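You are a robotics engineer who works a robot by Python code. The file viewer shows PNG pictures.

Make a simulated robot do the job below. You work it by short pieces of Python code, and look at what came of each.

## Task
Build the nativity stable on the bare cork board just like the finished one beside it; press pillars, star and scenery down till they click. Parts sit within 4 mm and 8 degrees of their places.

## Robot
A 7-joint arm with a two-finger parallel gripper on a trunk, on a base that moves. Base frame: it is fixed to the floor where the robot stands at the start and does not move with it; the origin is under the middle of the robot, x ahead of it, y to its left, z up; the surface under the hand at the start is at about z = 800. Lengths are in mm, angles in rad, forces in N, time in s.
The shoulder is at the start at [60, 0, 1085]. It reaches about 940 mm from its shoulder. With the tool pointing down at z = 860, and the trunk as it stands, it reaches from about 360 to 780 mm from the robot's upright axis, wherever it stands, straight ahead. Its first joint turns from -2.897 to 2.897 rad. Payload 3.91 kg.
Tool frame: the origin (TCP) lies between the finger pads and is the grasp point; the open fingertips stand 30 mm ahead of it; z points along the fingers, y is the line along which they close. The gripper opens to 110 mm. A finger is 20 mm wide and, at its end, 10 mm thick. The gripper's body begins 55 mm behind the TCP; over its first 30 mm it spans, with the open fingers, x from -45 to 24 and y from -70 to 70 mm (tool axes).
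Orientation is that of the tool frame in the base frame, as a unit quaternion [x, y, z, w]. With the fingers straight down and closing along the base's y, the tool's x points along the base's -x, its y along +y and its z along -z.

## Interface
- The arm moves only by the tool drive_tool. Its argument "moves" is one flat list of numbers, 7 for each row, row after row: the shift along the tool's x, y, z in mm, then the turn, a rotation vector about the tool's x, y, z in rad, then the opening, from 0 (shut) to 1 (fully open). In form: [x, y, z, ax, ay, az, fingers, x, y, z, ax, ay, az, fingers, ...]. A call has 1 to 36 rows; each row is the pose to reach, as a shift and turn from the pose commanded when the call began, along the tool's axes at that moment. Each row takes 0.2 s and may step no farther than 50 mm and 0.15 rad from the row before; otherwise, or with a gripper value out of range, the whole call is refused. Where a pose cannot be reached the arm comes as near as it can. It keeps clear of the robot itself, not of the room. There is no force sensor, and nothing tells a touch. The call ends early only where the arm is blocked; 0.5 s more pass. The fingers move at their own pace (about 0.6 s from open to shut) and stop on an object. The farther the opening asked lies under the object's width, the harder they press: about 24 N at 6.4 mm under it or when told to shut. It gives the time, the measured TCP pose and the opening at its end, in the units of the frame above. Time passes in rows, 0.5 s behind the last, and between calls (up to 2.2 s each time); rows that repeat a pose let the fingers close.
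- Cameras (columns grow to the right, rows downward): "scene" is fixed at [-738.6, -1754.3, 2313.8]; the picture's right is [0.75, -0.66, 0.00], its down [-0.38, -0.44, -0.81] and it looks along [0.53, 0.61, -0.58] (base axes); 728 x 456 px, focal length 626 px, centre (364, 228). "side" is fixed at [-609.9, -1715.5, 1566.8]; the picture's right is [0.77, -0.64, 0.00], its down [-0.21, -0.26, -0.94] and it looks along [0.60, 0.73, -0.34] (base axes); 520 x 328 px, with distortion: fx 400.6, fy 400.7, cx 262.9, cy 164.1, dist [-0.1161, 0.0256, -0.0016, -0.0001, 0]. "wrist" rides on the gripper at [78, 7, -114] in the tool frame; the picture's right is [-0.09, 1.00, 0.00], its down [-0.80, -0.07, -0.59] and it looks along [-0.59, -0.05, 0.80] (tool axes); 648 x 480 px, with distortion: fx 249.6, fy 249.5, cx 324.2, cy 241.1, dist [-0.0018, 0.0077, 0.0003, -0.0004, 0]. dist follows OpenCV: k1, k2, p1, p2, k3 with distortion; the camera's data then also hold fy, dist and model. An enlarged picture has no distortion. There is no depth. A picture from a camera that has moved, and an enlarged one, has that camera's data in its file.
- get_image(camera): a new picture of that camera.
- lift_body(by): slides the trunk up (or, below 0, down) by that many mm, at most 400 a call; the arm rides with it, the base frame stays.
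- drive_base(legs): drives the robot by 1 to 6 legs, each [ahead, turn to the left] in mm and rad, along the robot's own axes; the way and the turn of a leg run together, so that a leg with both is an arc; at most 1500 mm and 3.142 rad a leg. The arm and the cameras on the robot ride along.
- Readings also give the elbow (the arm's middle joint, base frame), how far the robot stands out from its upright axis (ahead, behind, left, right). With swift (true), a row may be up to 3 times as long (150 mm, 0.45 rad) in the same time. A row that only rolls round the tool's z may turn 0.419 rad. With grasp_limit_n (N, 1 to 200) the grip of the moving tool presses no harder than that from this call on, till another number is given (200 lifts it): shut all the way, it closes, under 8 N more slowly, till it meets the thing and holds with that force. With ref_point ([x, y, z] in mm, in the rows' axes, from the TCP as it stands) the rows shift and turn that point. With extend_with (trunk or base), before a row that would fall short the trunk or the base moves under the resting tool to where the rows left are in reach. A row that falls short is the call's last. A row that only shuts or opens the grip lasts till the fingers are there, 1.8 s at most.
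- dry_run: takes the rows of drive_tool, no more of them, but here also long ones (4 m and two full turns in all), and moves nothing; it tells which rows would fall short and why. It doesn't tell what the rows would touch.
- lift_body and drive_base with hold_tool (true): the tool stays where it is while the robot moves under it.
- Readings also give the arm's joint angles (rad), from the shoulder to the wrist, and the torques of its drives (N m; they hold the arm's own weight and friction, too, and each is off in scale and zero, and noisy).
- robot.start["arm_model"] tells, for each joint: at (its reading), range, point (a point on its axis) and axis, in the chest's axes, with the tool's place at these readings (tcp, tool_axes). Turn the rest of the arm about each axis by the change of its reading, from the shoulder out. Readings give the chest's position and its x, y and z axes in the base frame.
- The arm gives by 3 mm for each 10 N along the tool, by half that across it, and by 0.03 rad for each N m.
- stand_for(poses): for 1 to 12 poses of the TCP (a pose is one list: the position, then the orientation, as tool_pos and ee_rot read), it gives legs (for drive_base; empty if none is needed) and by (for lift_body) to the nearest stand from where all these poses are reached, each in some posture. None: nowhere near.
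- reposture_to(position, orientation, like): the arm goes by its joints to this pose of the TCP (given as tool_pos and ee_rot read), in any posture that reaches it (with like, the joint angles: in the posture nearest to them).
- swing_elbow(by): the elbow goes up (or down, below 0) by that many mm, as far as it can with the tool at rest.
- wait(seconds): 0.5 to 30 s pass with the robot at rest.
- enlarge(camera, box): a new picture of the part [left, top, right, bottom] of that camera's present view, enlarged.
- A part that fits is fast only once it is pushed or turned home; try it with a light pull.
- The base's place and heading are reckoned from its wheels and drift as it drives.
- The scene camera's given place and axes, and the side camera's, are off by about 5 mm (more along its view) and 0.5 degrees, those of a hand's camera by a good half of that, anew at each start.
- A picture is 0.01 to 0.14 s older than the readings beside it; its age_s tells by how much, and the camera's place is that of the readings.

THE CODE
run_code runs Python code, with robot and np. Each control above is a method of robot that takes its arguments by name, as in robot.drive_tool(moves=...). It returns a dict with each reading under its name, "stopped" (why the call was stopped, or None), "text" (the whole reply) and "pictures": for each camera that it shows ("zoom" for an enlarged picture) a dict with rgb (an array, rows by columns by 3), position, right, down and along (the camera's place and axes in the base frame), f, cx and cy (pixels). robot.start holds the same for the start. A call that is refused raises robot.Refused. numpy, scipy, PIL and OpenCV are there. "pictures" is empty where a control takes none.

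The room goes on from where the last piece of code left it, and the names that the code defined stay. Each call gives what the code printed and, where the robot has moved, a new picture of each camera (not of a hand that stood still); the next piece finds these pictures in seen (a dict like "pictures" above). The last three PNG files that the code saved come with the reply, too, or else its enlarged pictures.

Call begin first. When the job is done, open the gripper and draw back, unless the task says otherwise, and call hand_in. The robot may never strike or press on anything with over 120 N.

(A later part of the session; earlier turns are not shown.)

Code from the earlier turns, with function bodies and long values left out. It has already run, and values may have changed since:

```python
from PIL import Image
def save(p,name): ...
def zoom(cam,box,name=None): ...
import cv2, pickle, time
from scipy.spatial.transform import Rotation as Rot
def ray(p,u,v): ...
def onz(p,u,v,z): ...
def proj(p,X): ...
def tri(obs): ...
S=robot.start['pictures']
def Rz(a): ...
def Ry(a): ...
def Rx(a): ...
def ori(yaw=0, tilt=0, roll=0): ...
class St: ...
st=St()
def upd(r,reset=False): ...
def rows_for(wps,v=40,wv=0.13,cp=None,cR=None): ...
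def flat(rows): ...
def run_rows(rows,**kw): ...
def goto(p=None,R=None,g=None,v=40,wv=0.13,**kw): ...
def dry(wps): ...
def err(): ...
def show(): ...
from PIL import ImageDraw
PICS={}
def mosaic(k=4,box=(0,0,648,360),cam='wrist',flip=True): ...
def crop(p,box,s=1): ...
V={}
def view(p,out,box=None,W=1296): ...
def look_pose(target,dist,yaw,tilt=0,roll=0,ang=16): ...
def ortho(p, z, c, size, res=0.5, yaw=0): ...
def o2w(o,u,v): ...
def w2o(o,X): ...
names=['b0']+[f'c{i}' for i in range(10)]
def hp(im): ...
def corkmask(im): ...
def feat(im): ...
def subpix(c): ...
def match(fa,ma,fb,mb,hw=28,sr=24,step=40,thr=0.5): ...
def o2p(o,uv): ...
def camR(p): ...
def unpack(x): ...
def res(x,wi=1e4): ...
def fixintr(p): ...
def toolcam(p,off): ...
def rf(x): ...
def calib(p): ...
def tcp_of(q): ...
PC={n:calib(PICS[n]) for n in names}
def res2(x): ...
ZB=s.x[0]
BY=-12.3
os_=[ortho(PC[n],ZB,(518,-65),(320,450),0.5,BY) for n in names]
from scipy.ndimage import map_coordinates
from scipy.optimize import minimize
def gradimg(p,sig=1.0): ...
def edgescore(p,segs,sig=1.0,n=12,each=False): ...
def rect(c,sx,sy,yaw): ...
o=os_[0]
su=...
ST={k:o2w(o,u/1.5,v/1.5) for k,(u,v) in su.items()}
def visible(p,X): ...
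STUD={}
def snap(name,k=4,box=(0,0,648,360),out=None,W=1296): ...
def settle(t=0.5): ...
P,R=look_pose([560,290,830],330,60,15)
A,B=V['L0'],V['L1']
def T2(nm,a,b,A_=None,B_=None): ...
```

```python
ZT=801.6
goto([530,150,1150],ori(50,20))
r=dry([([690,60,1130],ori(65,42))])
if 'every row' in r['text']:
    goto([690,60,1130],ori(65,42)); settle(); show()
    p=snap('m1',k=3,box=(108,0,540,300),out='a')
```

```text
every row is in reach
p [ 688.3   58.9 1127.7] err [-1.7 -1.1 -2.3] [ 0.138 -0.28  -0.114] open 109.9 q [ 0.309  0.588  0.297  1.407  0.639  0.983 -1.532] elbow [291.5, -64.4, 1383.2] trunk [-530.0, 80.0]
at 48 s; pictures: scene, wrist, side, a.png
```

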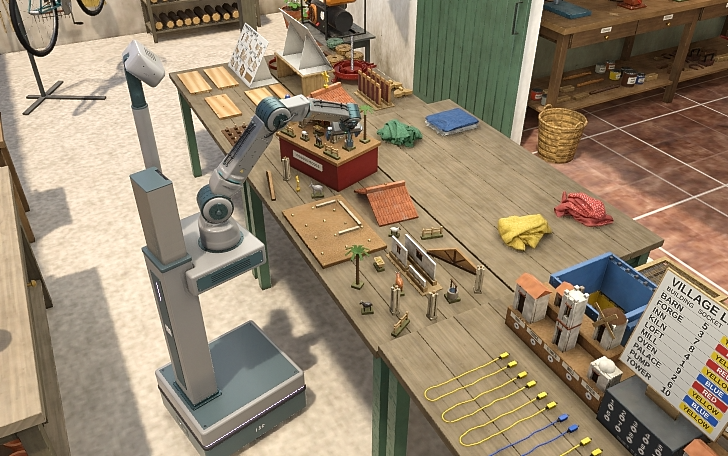

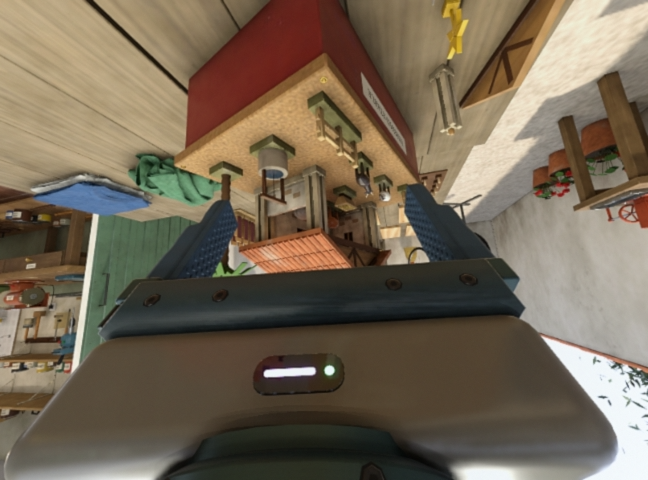

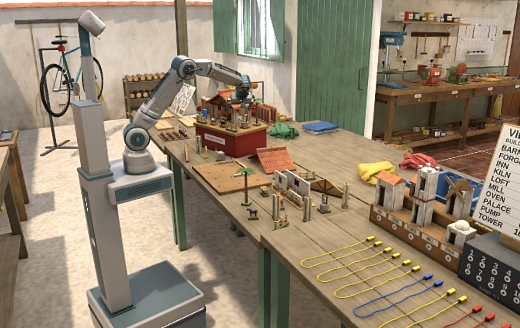

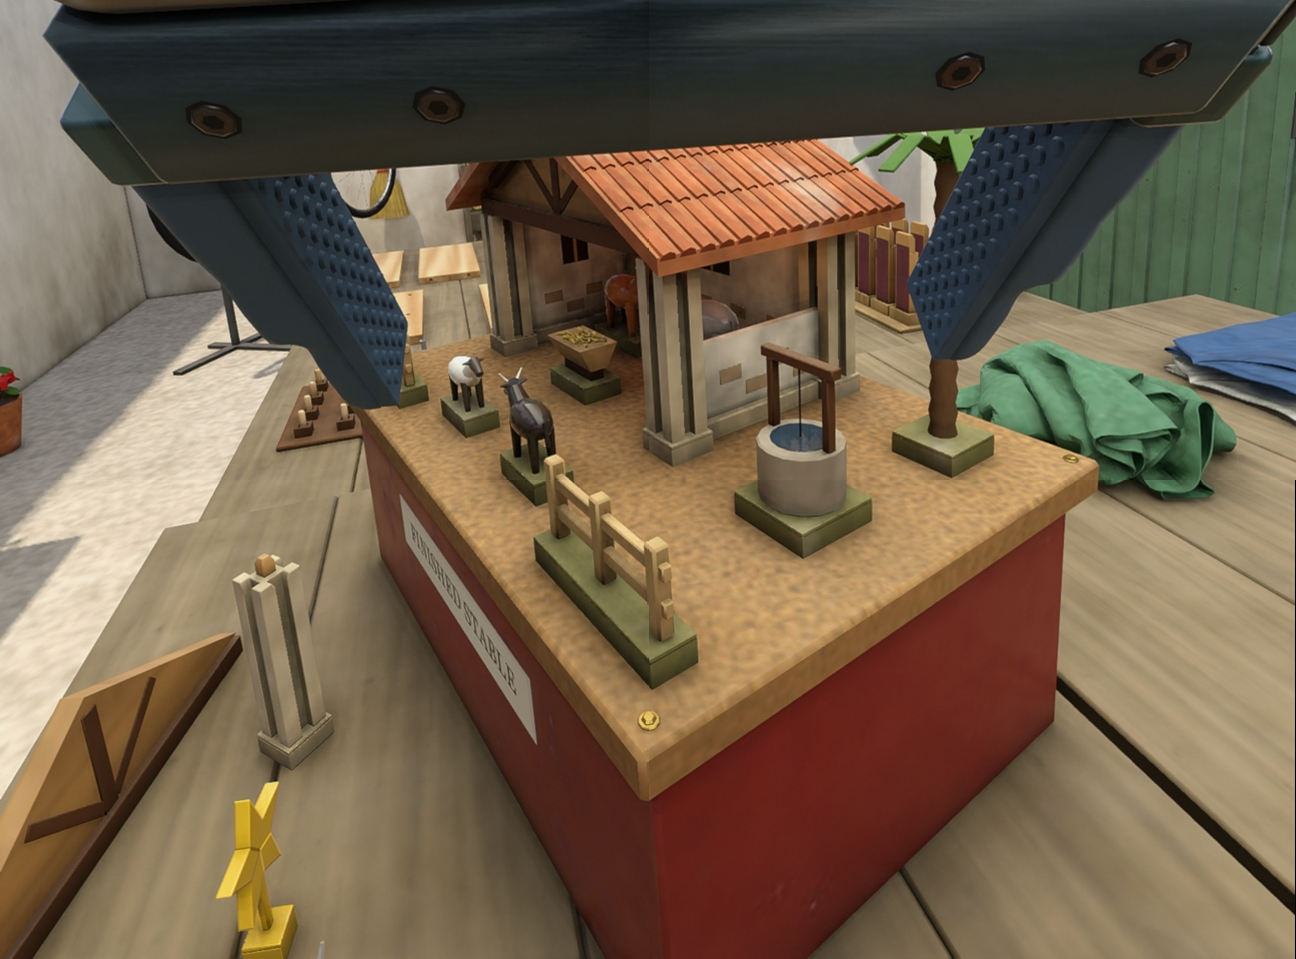

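```python
p=snap('m1z',k=6,box=(230,90,446,250),out='b')
r=dry([([670,80,1300],ori(60,38))])
if 'every row' in r['text']:
    goto([670,80,1300],ori(60,38)); settle(); show()
    p=snap('m2',k=4,box=(162,30,486,270),out='a')
```

```text
every row is in reach
p [ 668.7   80.  1297. ] err [-1.3  0.  -3. ] [-0.222  0.122  0.119] open 109.9 q [ 0.192  0.452  0.232  1.094  0.482  1.281 -1.114] elbow [255.7, -29.3, 1411.1] trunk [-530.0, 80.0]
at 50 s; pictures: scene, wrist, side, b.png, a.png
```

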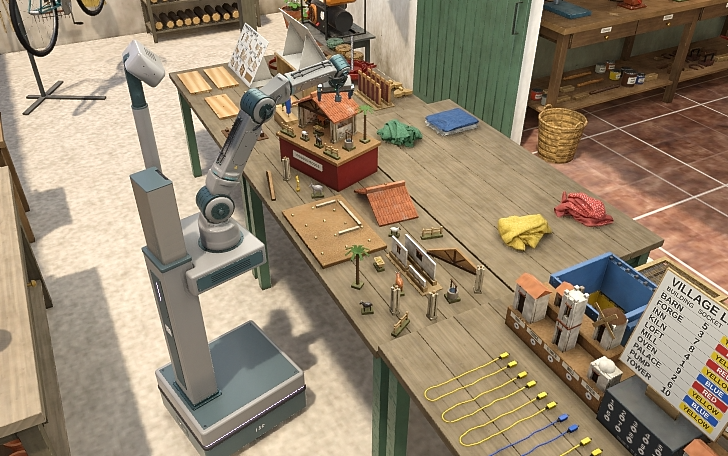

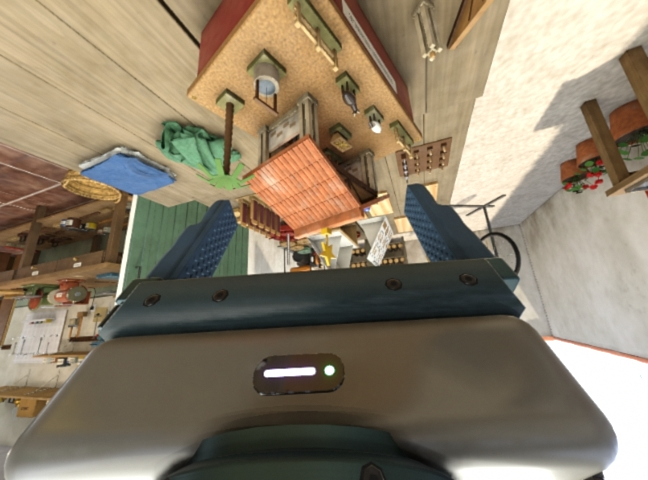

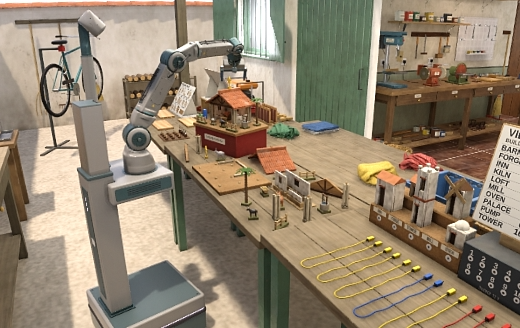

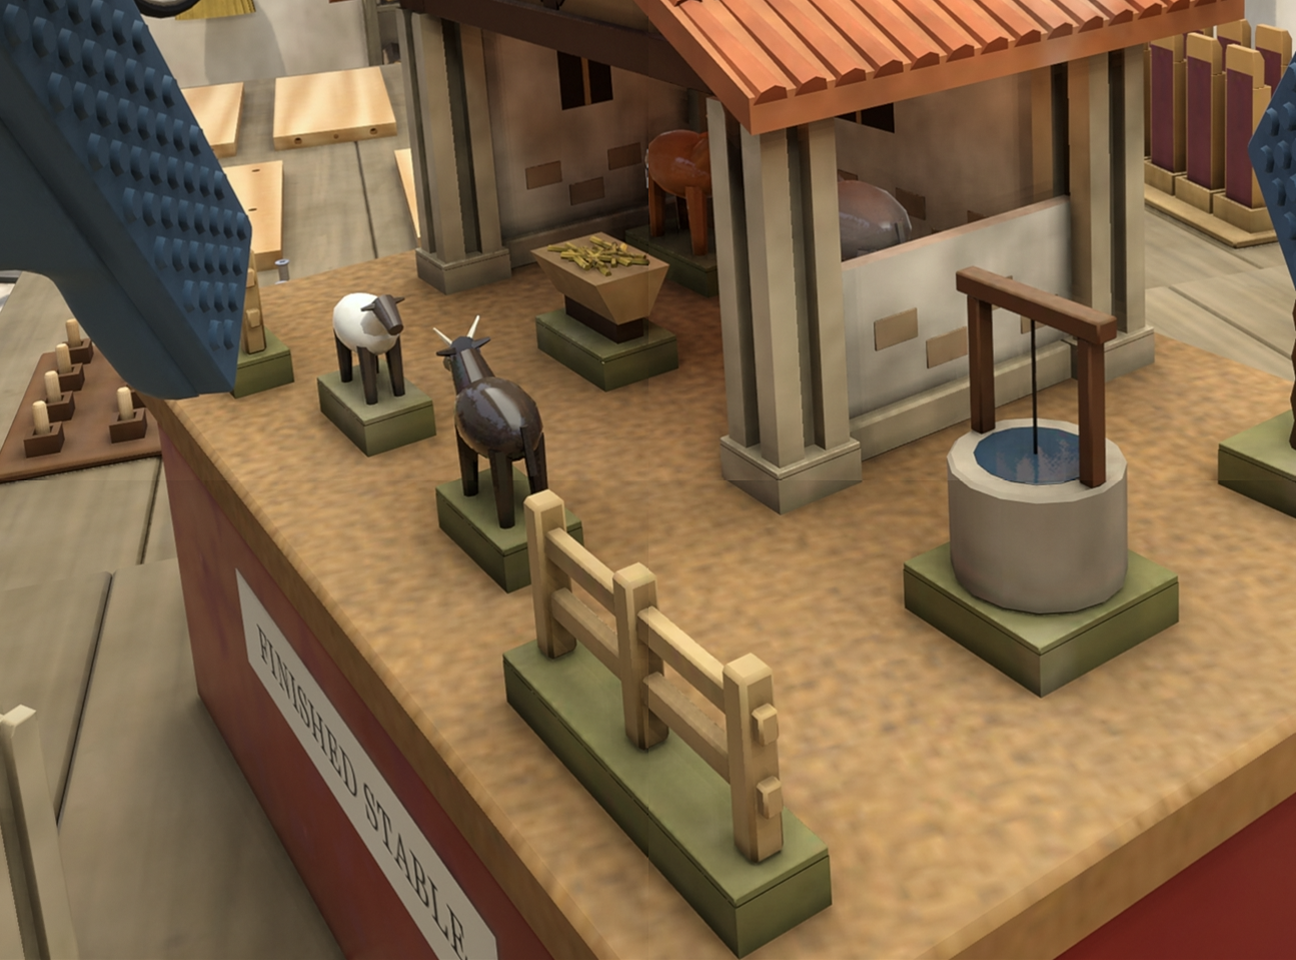

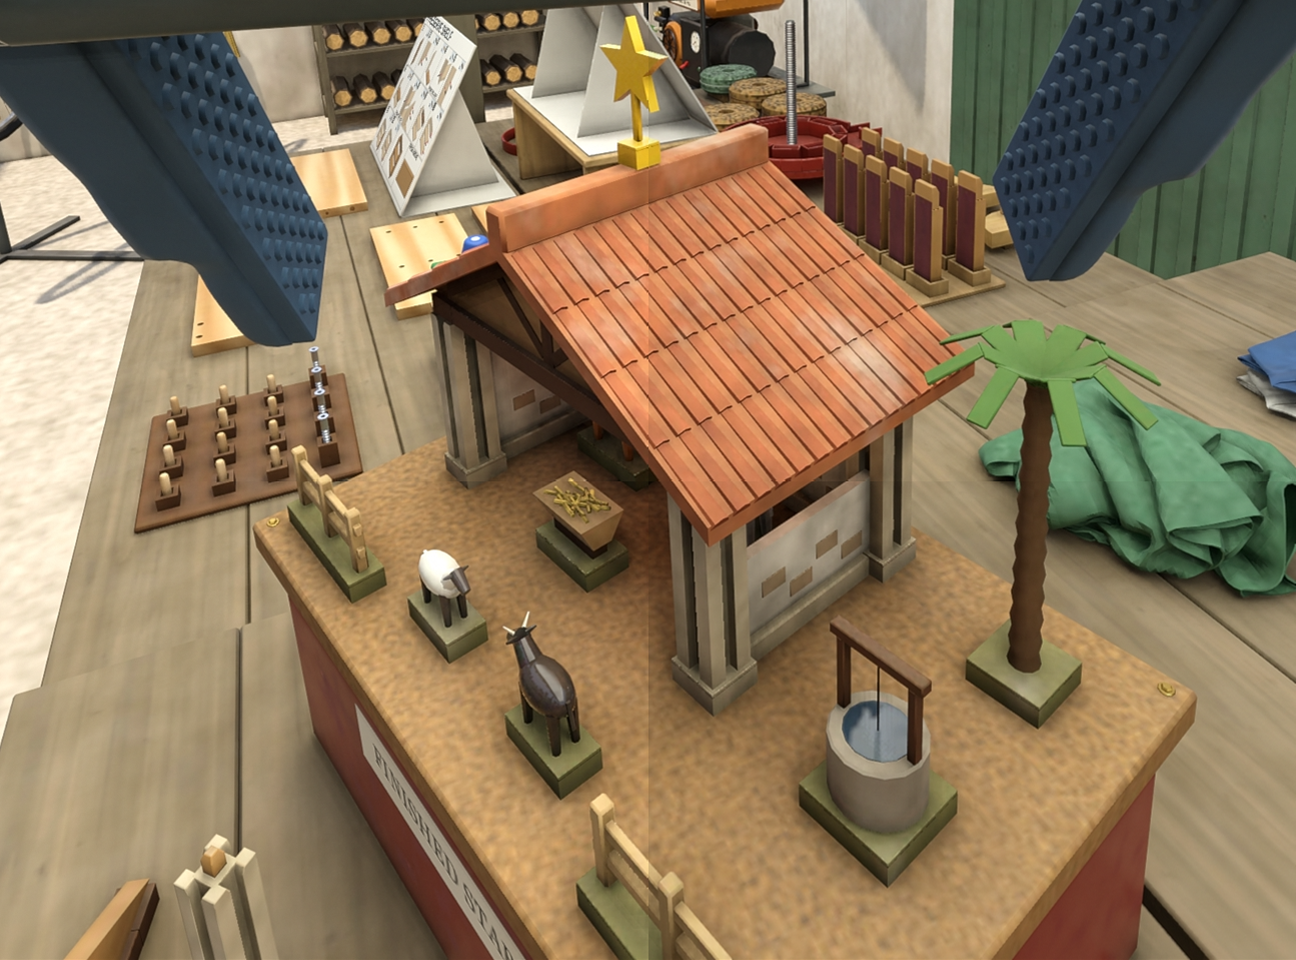

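```python
m0c=crop(calib(PICS['m0']),(0,0,PICS['m0']['rgb'].shape[1],PICS['m0']['rgb'].shape[0]),1296/PICS['m0']['rgb'].shape[1])
m0wc=crop(calib(PICS['m0w']),(0,0,PICS['m0w']['rgb'].shape[1],PICS['m0w']['rgb'].shape[0]),1296/PICS['m0w']['rgb'].shape[1])
m1,m1z,m2=V['m1'],V['m1z'],V['m2']
sFR,r=tri([(m0wc,1165,503),(m1,649,720)]); print(sFR,r)
sFL,r=tri([(m0wc,194,623),(m2,273,521)]); print(sFL,r)
sBR,r=tri([(m1,1071,458),(m2,1166,688)]); print(sBR,r)
MY=np.degrees(np.arctan2(*(sFL-sFR)[[1,0]]))-90; print(MY,np.linalg.norm(sFL-sFR),np.linalg.norm(sBR-sFR))
o=os_[0]
bFL=o2w(o,134/1.5,874/1.5); bFR=o2w(o,1336/1.5,874/1.5); bBR=o2w(o,1335/1.5,93/1.5)
BO=(bFL+bBR)/2; BO[2]=ZB; print('bare',np.linalg.norm(bFL-bFR),np.linalg.norm(bBR-bFR),BO)
def w2b(X): return Rz(BY).T@(np.array(X,float)-BO)
def b2w(X): return Rz(BY)@np.array(X,float)+BO
for k in STUD: print(k,w2b(STUD[k]).round(1))
MO=(sFL+sBR)/2; MO[2]=957.6
def w2m(X): return Rz(MY).T@(np.array(X,float)-MO)
def m2w(X): return Rz(MY)@np.array(X,float)+MO
def TM(nm,*ob):
    X,r=tri(list(ob)); print(nm,w2m(X).round(1),r)
TM('pFR foot corner',(m1z,781,514),(m2,714,716))
TM('pBR foot corner',(m1z,1154,362),(m2,915,559))
TM('pFL foot corner',(m1z,446,293),(m2,472,490))
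TM('roof FR bottom',(m1z,752,135),(m2,710,543))
TM('roof BR bottom',(m1z,1242,20),(m2,972,377))
TM('well corner',(m1z,1041,697),(m2,888,884))
TM('well corner',(m1z,905,606),(m2,800,806))
TM('goat corner',(m1z,508,592),(m2,561,798),(m0c,1000,794))
TM('sheep corner',(m1z,368,455),(m2,450,662),(m0c,601,841))
TM('manger corner',(m1z,606,390),(m2,586,590),(m0c,622,662))
TM('palm corner',(m1,951,477),(m2,1038,726))
TM('low wall top',(m1z,1068,197),(m2,867,473))
TM('ridge front',(m0c,497,58),(m2,499,262))
TM('goat horn',(m1z,478,317),(m2,529,613))
TM('well bar top',(m1z,1116,322),(m2,931,681))
for nm,(u,v) in dict(ridgeFtop=(494,208),ridgeBtop=(762,127),startip=(632,17),starbase=(639,143)).items():
    oo,dd=ray(m2,u,v); oo=w2m(oo); dd=Rz(MY).T@dd; print(nm,oo+dd*(30-oo[1])/dd[1])
```

```text
[710.357 127.277 958.958] [[-0.1, -0.1], [-0.1, 0.2]]
[671.042 524.686 959.943] [[-0.2, -0.5], [0.0, 0.4]]
[970.443 154.205 957.868] [[-0.5, 0.0], [0.6, 0.0]]
5.649796239325212 399.3497538133967 261.478428092669
bare 400.66666666666663 260.33354673486775 [512.337 -84.321 817.57 ]
pBL [104.8 160.    7.6]
pBR [104.8 -59.8   7.7]
pFL [-15.  160.    7.7]
pFR [-15.  -59.9   7.8]
ox [ 57.9 103.    7.7]
donkey [57.9 -1.9  7.7]
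manger [-12.   50.1   7.8]
well [  -9.9 -149.8    7.8]
sheep [-91.9  55.1   7.7]
goat [-91.9 -39.9   7.9]
fenceL [-112.   150.     7.8]
fenceR [-111.9 -144.9    7.7]
palm [  87.8 -154.7    7.8]
pFR foot corner [-29.4 -73.9   0.9] [[0.4, -0.1], [-0.2, 0.1]]
pBR foot corner [116.4 -74.8   1.5] [[-0.8, 0.1], [0.4, -0.1]]
pFL foot corner [-31.2 139.6   4.4] [[2.2, -0.8], [-1.3, 0.6]]
roof FR bottom [-43.5 -92.6 111.7] [[1.5, -0.4], [-0.9, 0.3]]
roof BR bottom [133.2 -94.3 111.9] [[-1.2, 0.3], [0.7, -0.1]]
well corner [ -30.5 -170.1   -1. ] [[1.3, -0.3], [-0.7, 0.2]]
well corner [ -33.3 -128.9    1.8] [[0.4, -0.1], [-0.2, 0.1]]
goat corner [-103.4  -60.9    1.1] [[0.2, -0.0], [-0.3, 1.0], [-1.1, -1.3]]
sheep corner [-103.5   33.6    1.5] [[0.5, 0.5], [-0.5, 0.8], [-0.8, -2.1]]
manger corner [-26.8  26.2   1.8] [[-1.0, -0.6], [0.8, 1.3], [-1.2, -1.1]]
palm corner [  71.9 -171.    -0.7] [[0.4, -0.0], [-0.4, 0.0]]
low wall top [ 94.5 -60.   57.9] [[-0.8, 0.2], [0.5, -0.1]]
ridge front [-45.3  48.8 188.1] [[-0.1, -0.1], [0.0, 0.1]]
goat horn [-86.9 -20.3  56.7] [[0.2, -0.1], [-0.1, 0.0]]
well bar top [  -6.9 -170.6   77.6] [[0.0, -0.0], [-0.0, 0.0]]
ridgeFtop [-55.26   30.    223.679]
ridgeBtop [115.148  30.    221.753]
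startip [ 29.529  30.    296.777]
starbase [ 29.032  30.    233.607]
at 50 s; pictures: none, as the robot has not moved
```

```python
goto([560,-50,1250],ori(20,15))
goto([480,-330,1150],ori(-35,12)); settle(); show()
p=snap('R0',k=3,box=(0,0,648,300),out='a',W=1600)
```

```text
p [ 478.5 -330.8 1148.8] err [-1.5 -0.8 -1.2] [-0.157  0.138  0.112] open 109.9 q [ 0.438  0.314 -0.295  1.623  0.127  1.011 -0.159] elbow [194.7, -73.0, 1436.4] trunk [-530.0, 80.0]
at 54 s; pictures: scene, wrist, side, a.png
```

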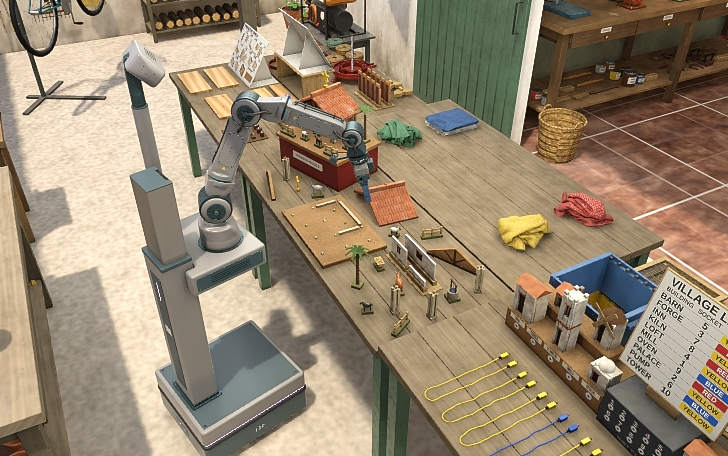

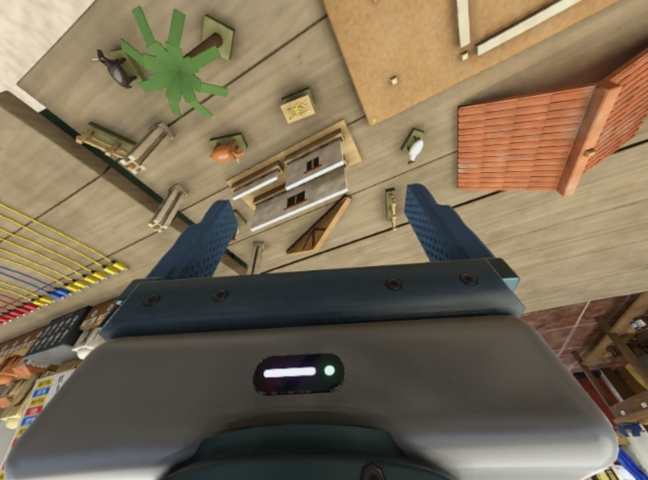

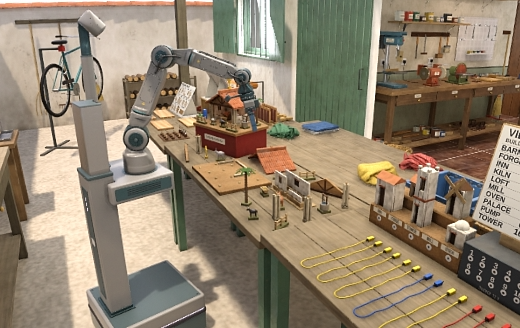

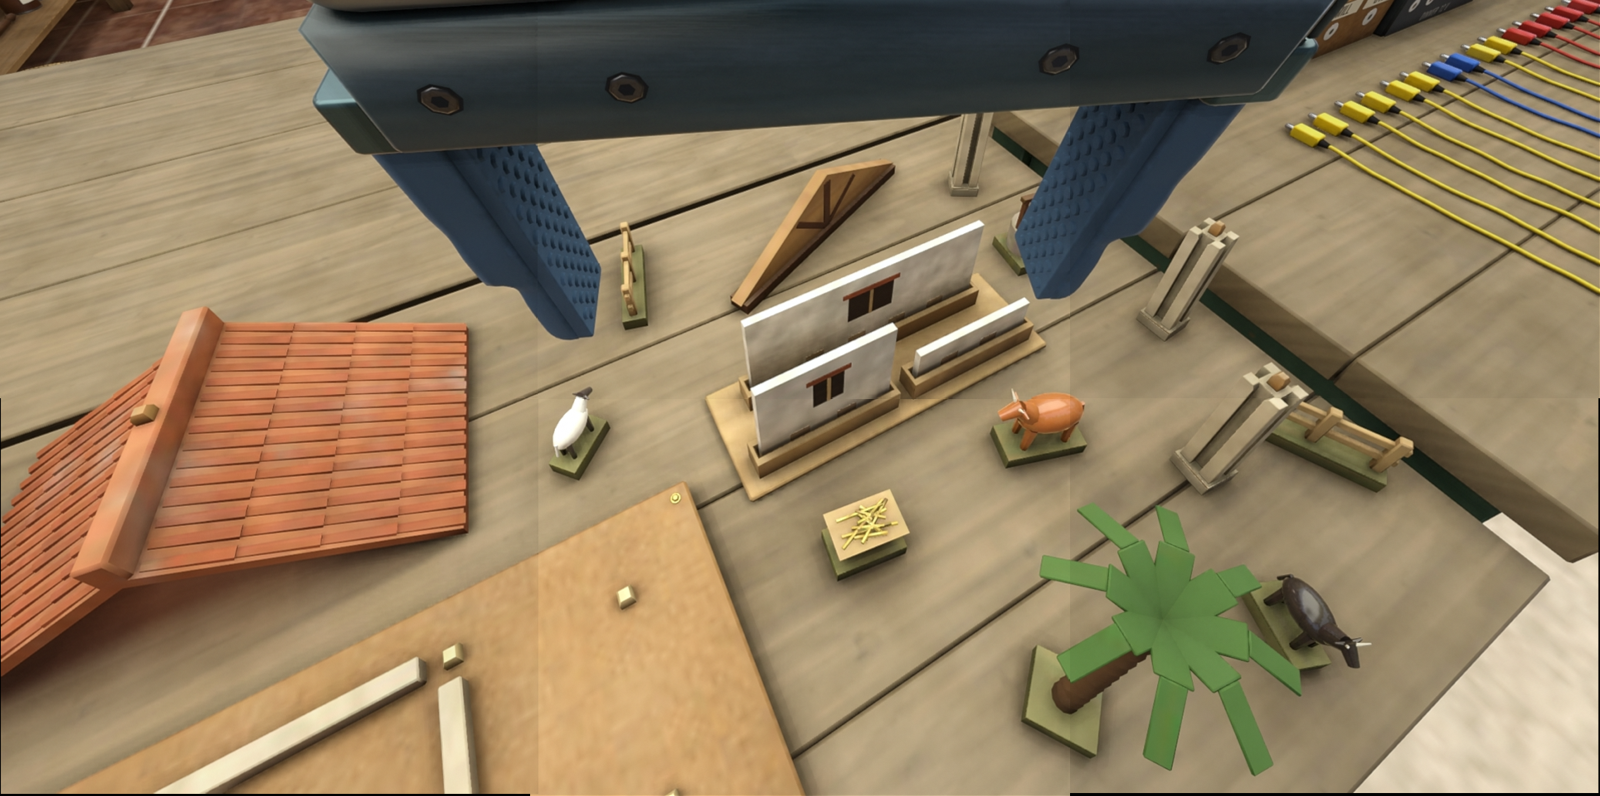

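```python
r=dry([([440,-520,1130],ori(-30,5)),([640,-400,1110],ori(-115,5))]); 
goto([440,-520,1130],ori(-30,5)); settle(); show()
p=snap('R1',k=3,box=(0,0,648,300),out='a',W=1600)
goto([640,-400,1110],ori(-115,5)); settle(); show()
p=snap('R2',k=3,box=(0,0,648,300),out='b',W=1600)
```

```text
would fall short: row 2 (row 2: the arm is stretched; short by 7.0 mm and 0.035 rad; the last pose is in reach with the trunk moved by 50.0 mm; with extend_with the robot looks for a place from which the rows are in reach)
p [ 439.  -519.6 1130. ] err [-1.   0.4  0. ] [-0.077  0.036  0.06 ] open 109.9 q [ 0.81   0.717 -0.286  1.016  0.232  1.354 -0.541] elbow [242.6, -212.0, 1345.3] trunk [-530.0, 80.0]
p [ 632.5 -404.2 1108.9] err [-7.5 -4.2 -1.1] [-0.017  0.104  2.949] open 109.9 q [ 0.522  1.134 -0.506  0.279  0.377  1.737  1.281] elbow [362.7, -195.8, 1219.6] trunk [-530.0, 80.0]
at 59 s; pictures: scene, wrist, side, a.png, b.png
```

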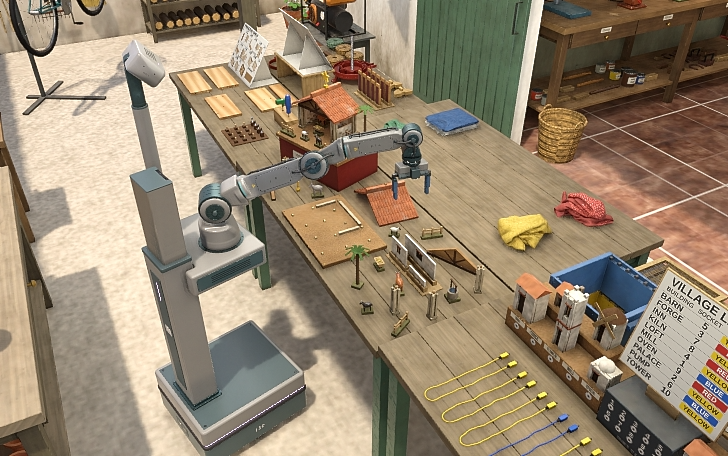

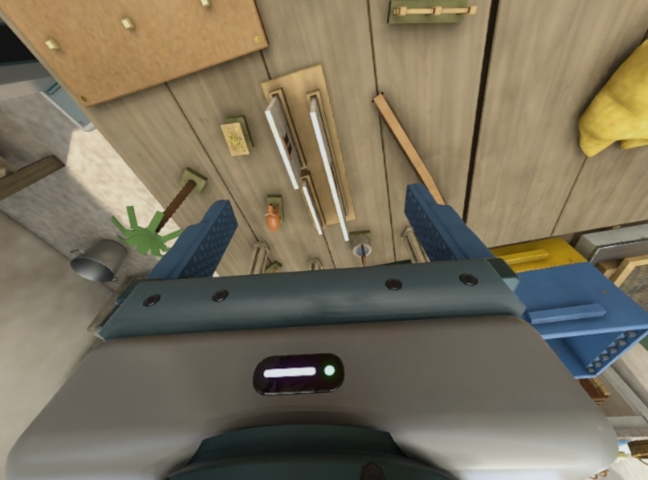

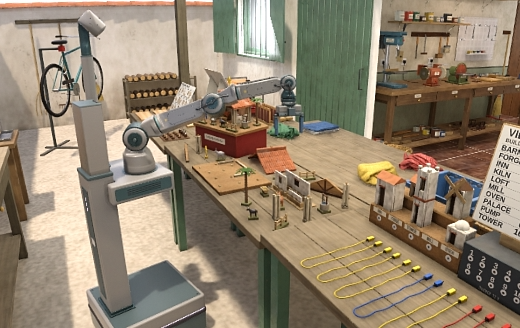

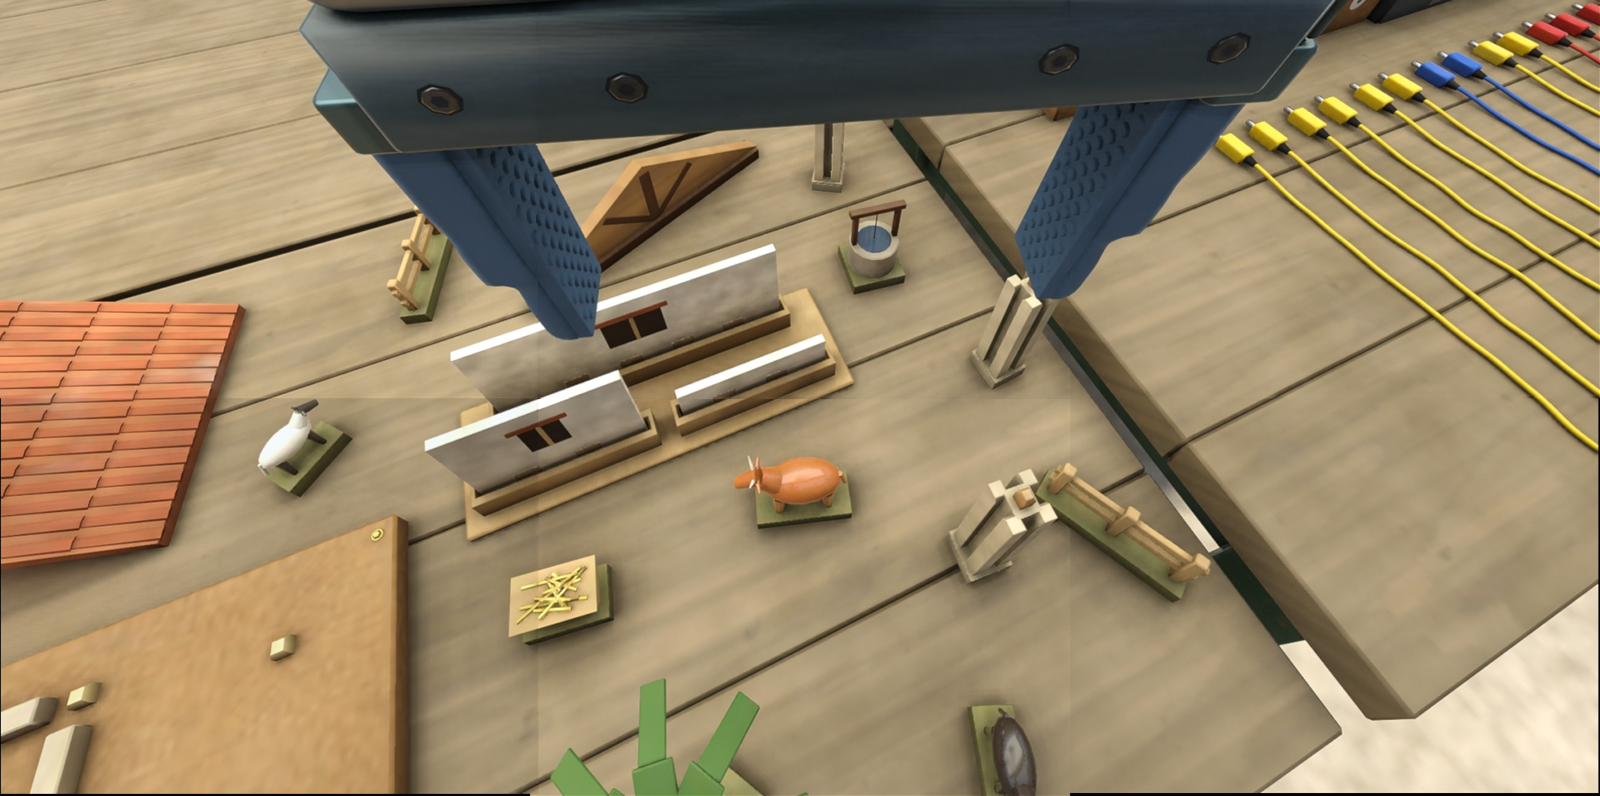

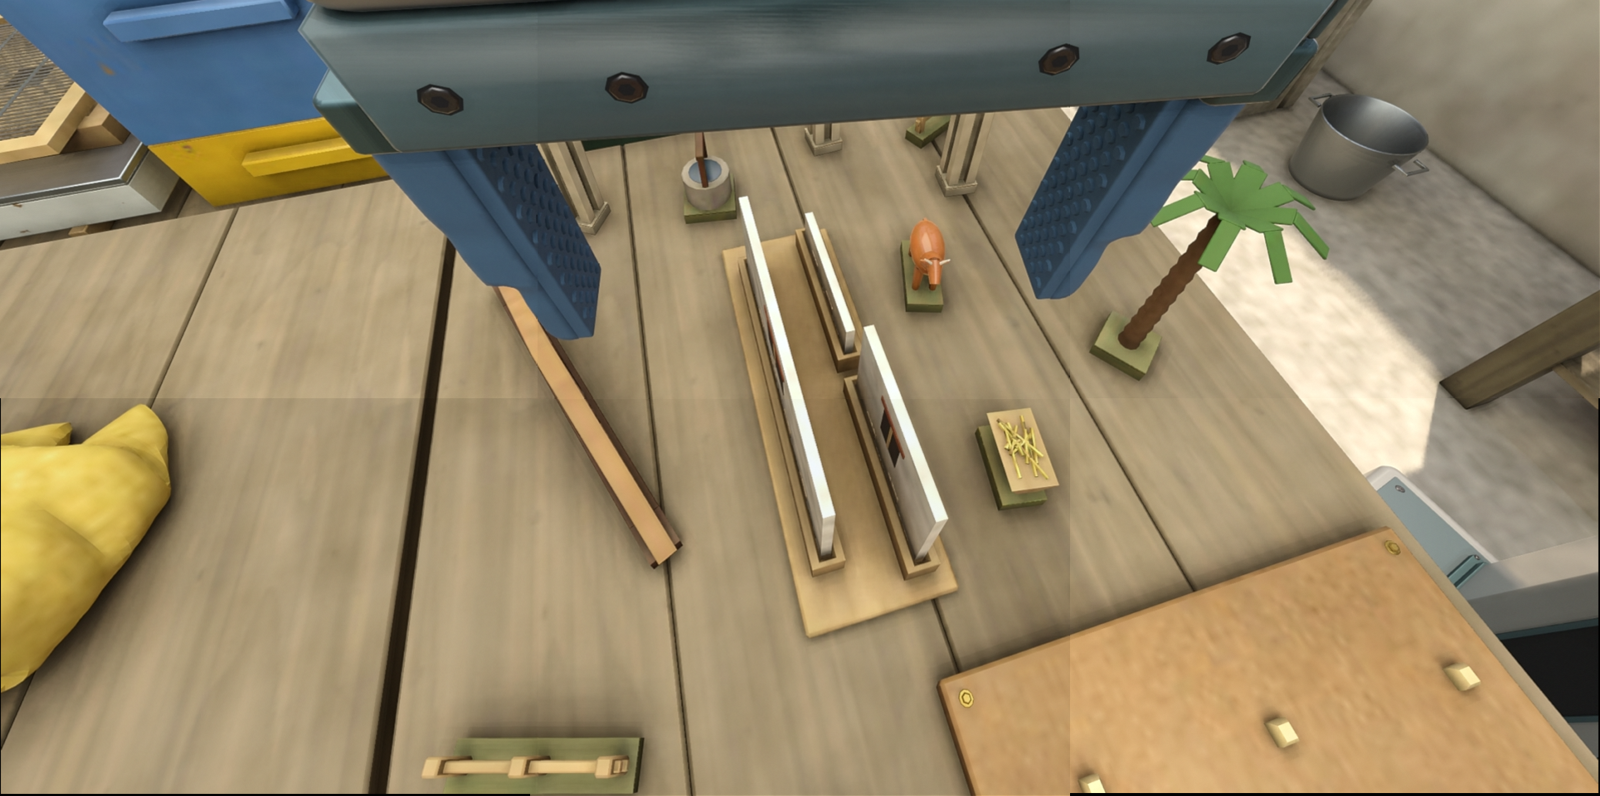

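```python
print(st.r['text'])
pb,Rb=st.p.copy(),st.R.copy()
goto(st.cp+[-80,50,0],st.cR); settle(); show()
print('relative to measured before:',st.p-pb,np.degrees(Rot.from_matrix(st.R@Rb.T).as_rotvec()))
def bview(p,z=ZT,c=(0,0),size=(600,600),res=0.5,out='a',grid=50):
    o=ortho(p,z,b2w([c[0],c[1],0])[:2],size,res,BY); im=Image.fromarray(o['rgb']); dr=ImageDraw.Draw(im)
    for x in np.arange(np.ceil((c[0]-size[0]/2)/grid)*grid,c[0]+size[0]/2,grid):
        for y in np.arange(np.ceil((c[1]-size[1]/2)/grid)*grid,c[1]+size[1]/2,grid):
            u,v=w2o(o,b2w([x,y,0]))[0]; dr.line([u-3,v,u+3,v],fill='cyan'); dr.line([u,v-3,u,v+3],fill='cyan')
            if x%100==0 and y%100==0: dr.text((u+3,v+2),f'{x:.0f},{y:.0f}',fill='blue')
    im.save(out+'.png'); return o
o=bview(PICS['R1'],c=(130,-350),size=(600,700),res=0.55)
```

```text
t: 59.2
tool_pos: [632.5, -404.2, 1108.9]
ee_rot: [0.828, 0.558, -0.037, 0.024]
opening: 109.9
joint angles: [0.522, 1.134, -0.506, 0.279, 0.377, 1.737, 1.281]
joint torques: [0.67, -20.85, -1.28, -9.16, 0.01, -0.11, -0.14]
elbow: [362.7, -195.8, 1219.6]
trunk travel left (down, up): [-530.0, 80.0]
robot x, y, heading: [2.6, 3.9, -0.002]
stands out: [703.0, 250.0, 258.0, 449.0]
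chest position: [0.4, -0.6, 1084.1]
chest axes: [[1.0, 0.0, -0.0001], [0.0, 1.0, 0.0001], [0.0001, -0.0001, 1.0]]
p [ 548.3 -359.2 1109.5] err [-11.7  -9.2  -0.5] [-0.11   0.045  3.048] open 109.9 q [ 0.258  0.7   -0.618  1.208  0.311  1.311  1.127] elbow [311.5, -91.5, 1358.9] trunk [-530.0, 80.0]
relative to measured before: [-84.2  45.    0.6] [-0.091 -0.061  0.099]
at 61 s; pictures: scene, wrist, side, a.png
```

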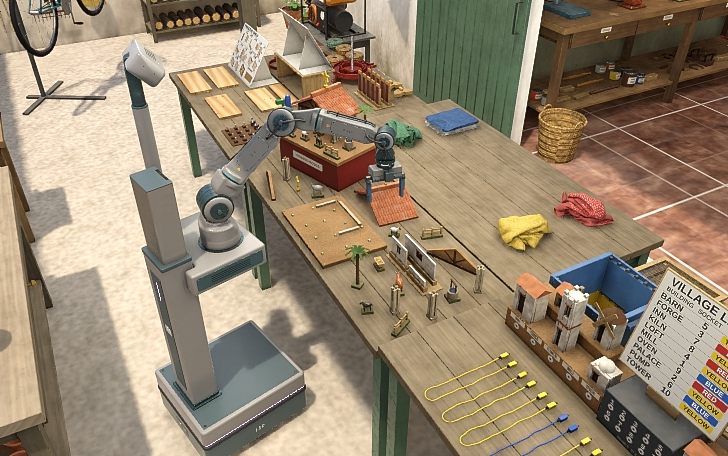

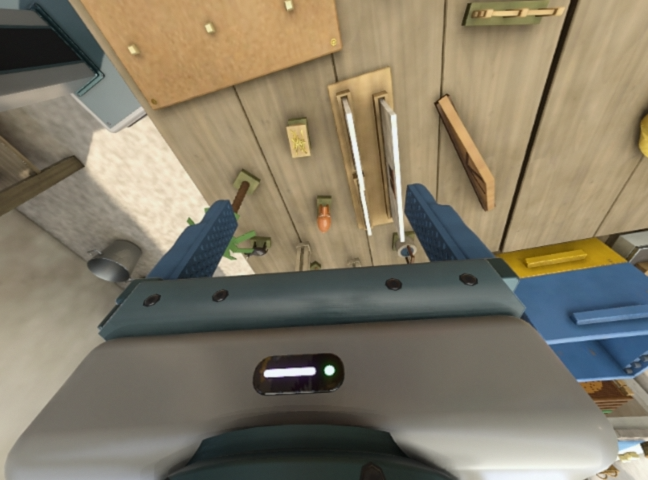

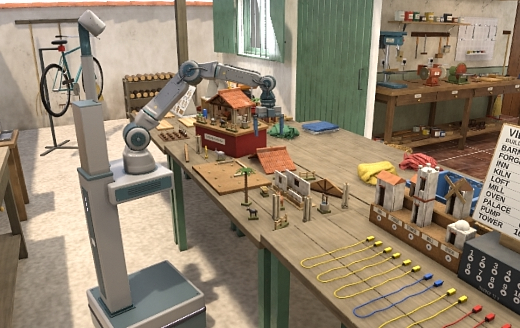

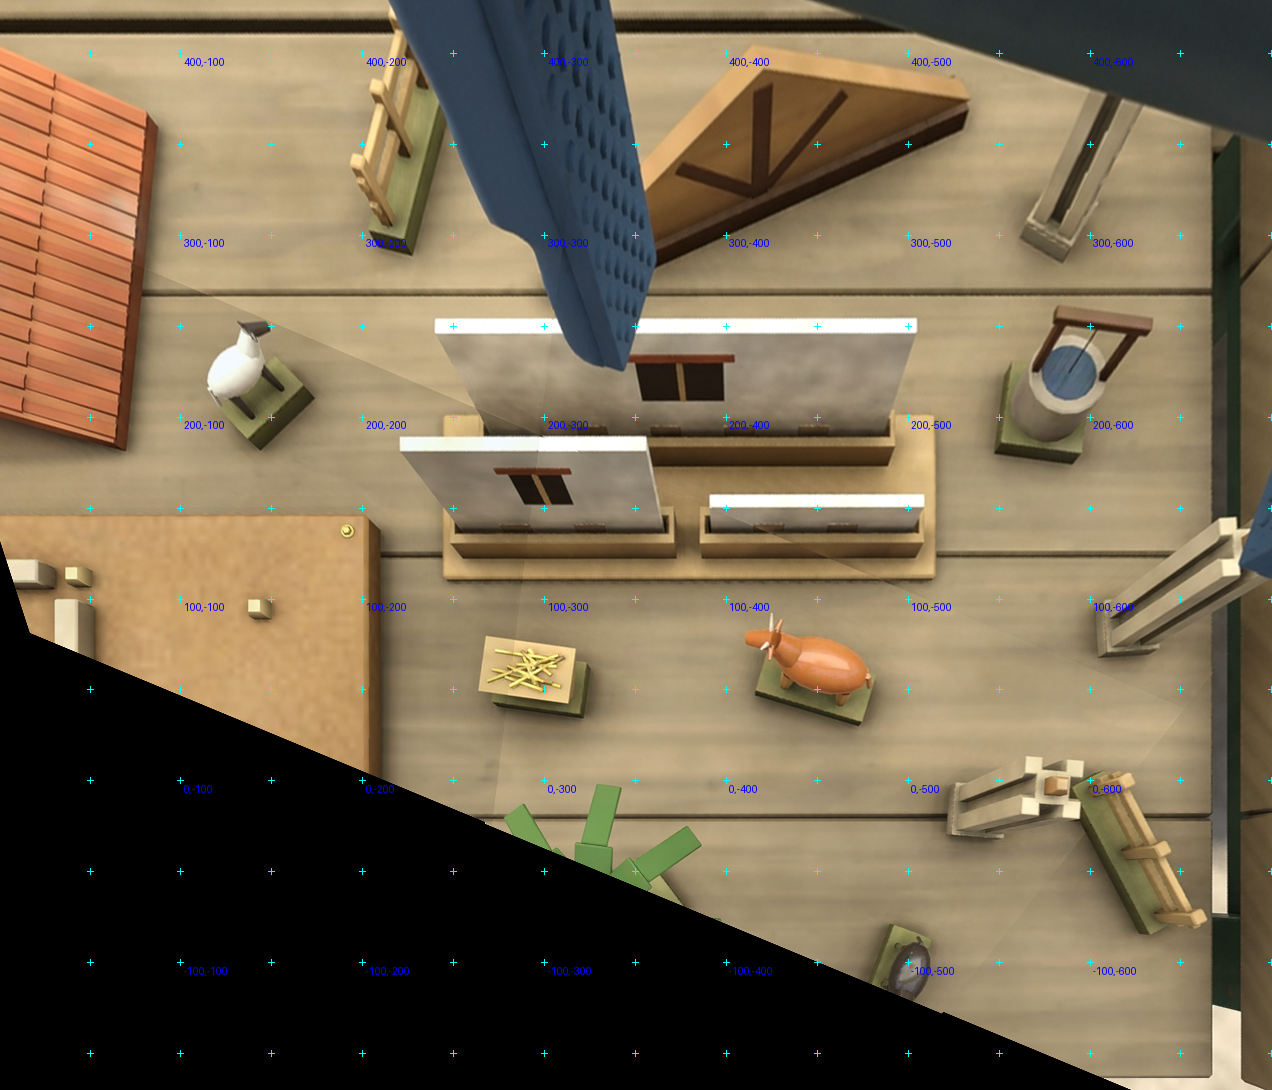

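```python
upd(st.r,True)
def resync(tol=4,atol=1.0):
    e,a=err()
    if np.linalg.norm(e)>tol or np.linalg.norm(a)>atol: print('RESYNC',e,a); upd(st.r,True); return True
    return False
goto([500,-100,1120],ori(-40,0)); settle(); show()
za=zoom('scene',[140,230,500,456],'a.png'); zb_=zoom('side',[70,140,370,328],'b.png')
```

```text
p [ 501.8  -97.6 1119.7] err [ 1.8  2.4 -0.3] [0.147 0.068 0.122] open 109.9 q [-0.058  0.236 -0.325  1.812  0.086  1.108  0.398] elbow [184.3, -4.1, 1445.4] trunk [-530.0, 80.0]
at 64 s; pictures: scene, wrist, side, a.png, b.png
```

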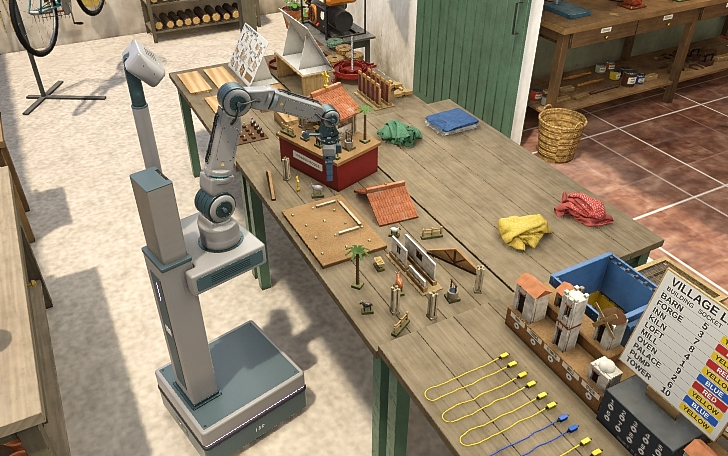

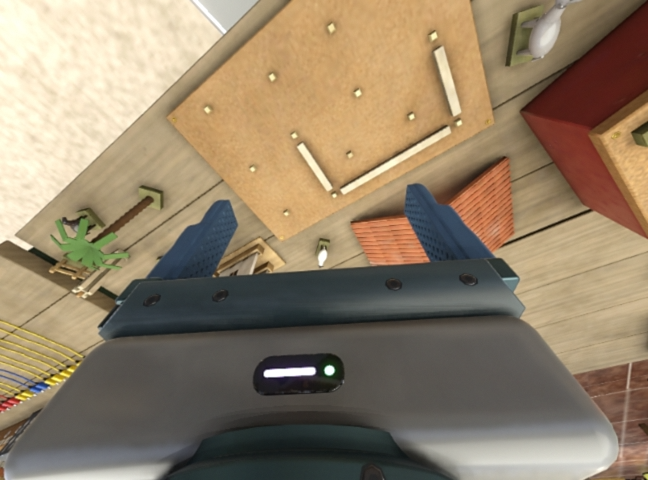

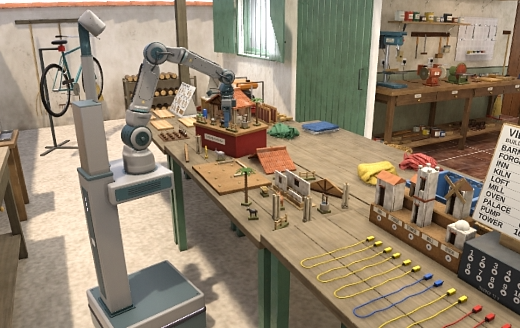

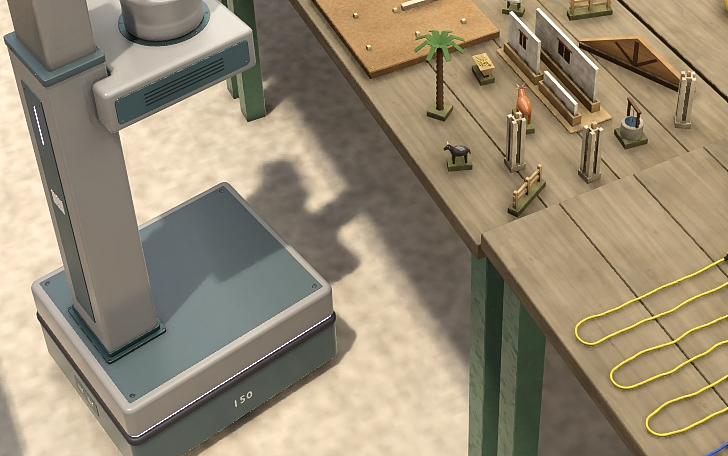

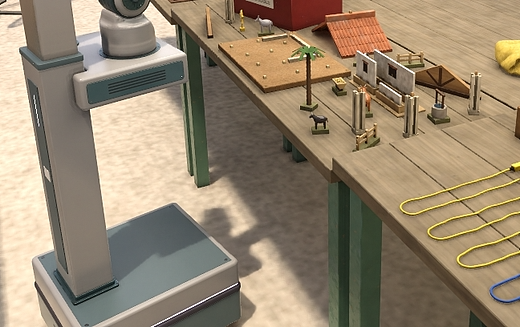

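```python
known=[(b2w([-138,-208,0]),(370,73)),(b2w([138,-208,0]),(500,33))]
for X,uv in known: print(proj(za,X),uv)
print(proj(za,b2w([-163,-667,ZT-ZB])),(474,246))
def sray(u,v,du=0,dv=0): return ray(za,u+du,v+dv)
du,dv=(proj(za,known[0][0])[0]-known[0][1])
for nm,uv in dict(RF=(333,285),RB=(128,415),LF=(224,182),LB=(32,280),bumpRF=(337,317),bumpRB=(132,445)).items():
    oo,dd=sray(*uv,du,dv); y=-250 if 'R' in nm else 258
    print(nm,oo+dd*(y-oo[1])/dd[1], oo+dd*(290-oo[2])/dd[2])
for nm,uv in dict(chestFtop=(253,32),chestFbot=(257,66),chestB=(112,132)).items():
    oo,dd=sray(*uv,du,dv)
    print(nm,[ (oo+dd*(y-oo[1])/dd[1]).round(0) for y in(-100,-120,-140)])
print('left leg foot',w2b(onz(za,248+du,122+dv,0)),w2b(onz(za,265+du,115+dv,0)),w2b(onz(za,240+du,112+dv,0)))
for uv in ((470,400),(483,400),(500,400),(518,400),(545,400)):
    oo,dd=sray(*uv,du,dv); oo=w2b(oo); dd=Rz(BY).T@dd
    print(uv,[(oo+dd*(x-oo[0])/dd[0]).round(0) for x in (-140,-120,-80)])
```

```text
[[359.908  76.709]] (370, 73)
[[487.879  33.672]] (500, 33)
[[468.449 247.759]] (474, 246)
RF [ 216.402 -250.     313.952] [ 227.839 -231.983  290.   ]
RB [-254.505 -250.     308.918] [-249.937 -235.805  290.   ]
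LF [261.558 258.    205.045] [221.264 176.93  290.   ]
LB [-221.032  258.     220.767] [-238.152  191.437  290.   ]
bumpRF [ 219.307 -250.     212.648] [ 184.042 -305.38   290.   ]
bumpRB [-260.863 -250.     222.807] [-276.215 -298.34   290.   ]
chestFtop [array([ 187., -100.,  896.]), array([ 176., -120.,  913.]), array([ 164., -140.,  930.])]
chestFbot [array([ 187., -100.,  816.]), array([ 175., -120.,  834.]), array([ 164., -140.,  852.])]
chestB [array([-114., -100.,  827.]), array([-122., -120.,  845.]), array([-129., -140.,  863.])]
left leg foot [-125.624  684.178 -817.57 ] [ -73.856  689.04  -817.57 ] [-130.111  734.255 -817.57 ]
(470, 400) [array([-140., -600., -511.]), array([-120., -564., -566.]), array([ -80., -493., -677.])]
(483, 400) [array([-140., -649., -453.]), array([-120., -614., -507.]), array([ -80., -546., -614.])]
(500, 400) [array([-140., -708., -383.]), array([-120., -676., -435.]), array([ -80., -610., -538.])]
(518, 400) [array([-140., -767., -314.]), array([-120., -736., -364.]), array([ -80., -673., -463.])]
(545, 400) [array([-140., -847., -219.]), array([-120., -818., -266.]), array([ -80., -760., -361.])]
at 64 s; pictures: none, as the robot has not moved
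```

```python
def handview(out,cam='side',plane='xz'):
    base=seen[cam] if False else S[cam]
    c=proj(base,st.p+st.R@[0,0,-110])[0]
    hw=44 if cam=='side' else 61
    z=zoom(cam,[c[0]-hw,c[1]-hw*0.63,c[0]+hw,c[1]+hw*0.63]); z=crop(z,(0,0,z['rgb'].shape[1],z['rgb'].shape[0]),2.5)
    im=Image.fromarray(z['rgb']); dr=ImageDraw.Draw(im)
    for a in range(-100,126,25):
        for zz in range(-250,51,25):
            X=st.p+st.R@([a,0,zz] if plane=='xz' else [0,a,zz]); u,v=proj(z,X)[0]
            dr.ellipse([u-2,v-2,u+2,v+2],fill='red' if (a%100==0 and zz%100==0) else 'yellow')
    im.save(out+'.png')
goto([480,-60,1080],ori(-34,0)); settle(); handview('a',plane='xz')
goto([480,-60,1080],ori(56,0)); settle(); handview('b',plane='yz')
```

```text
at 69 s; pictures: scene, wrist, side, a.png, b.png
```

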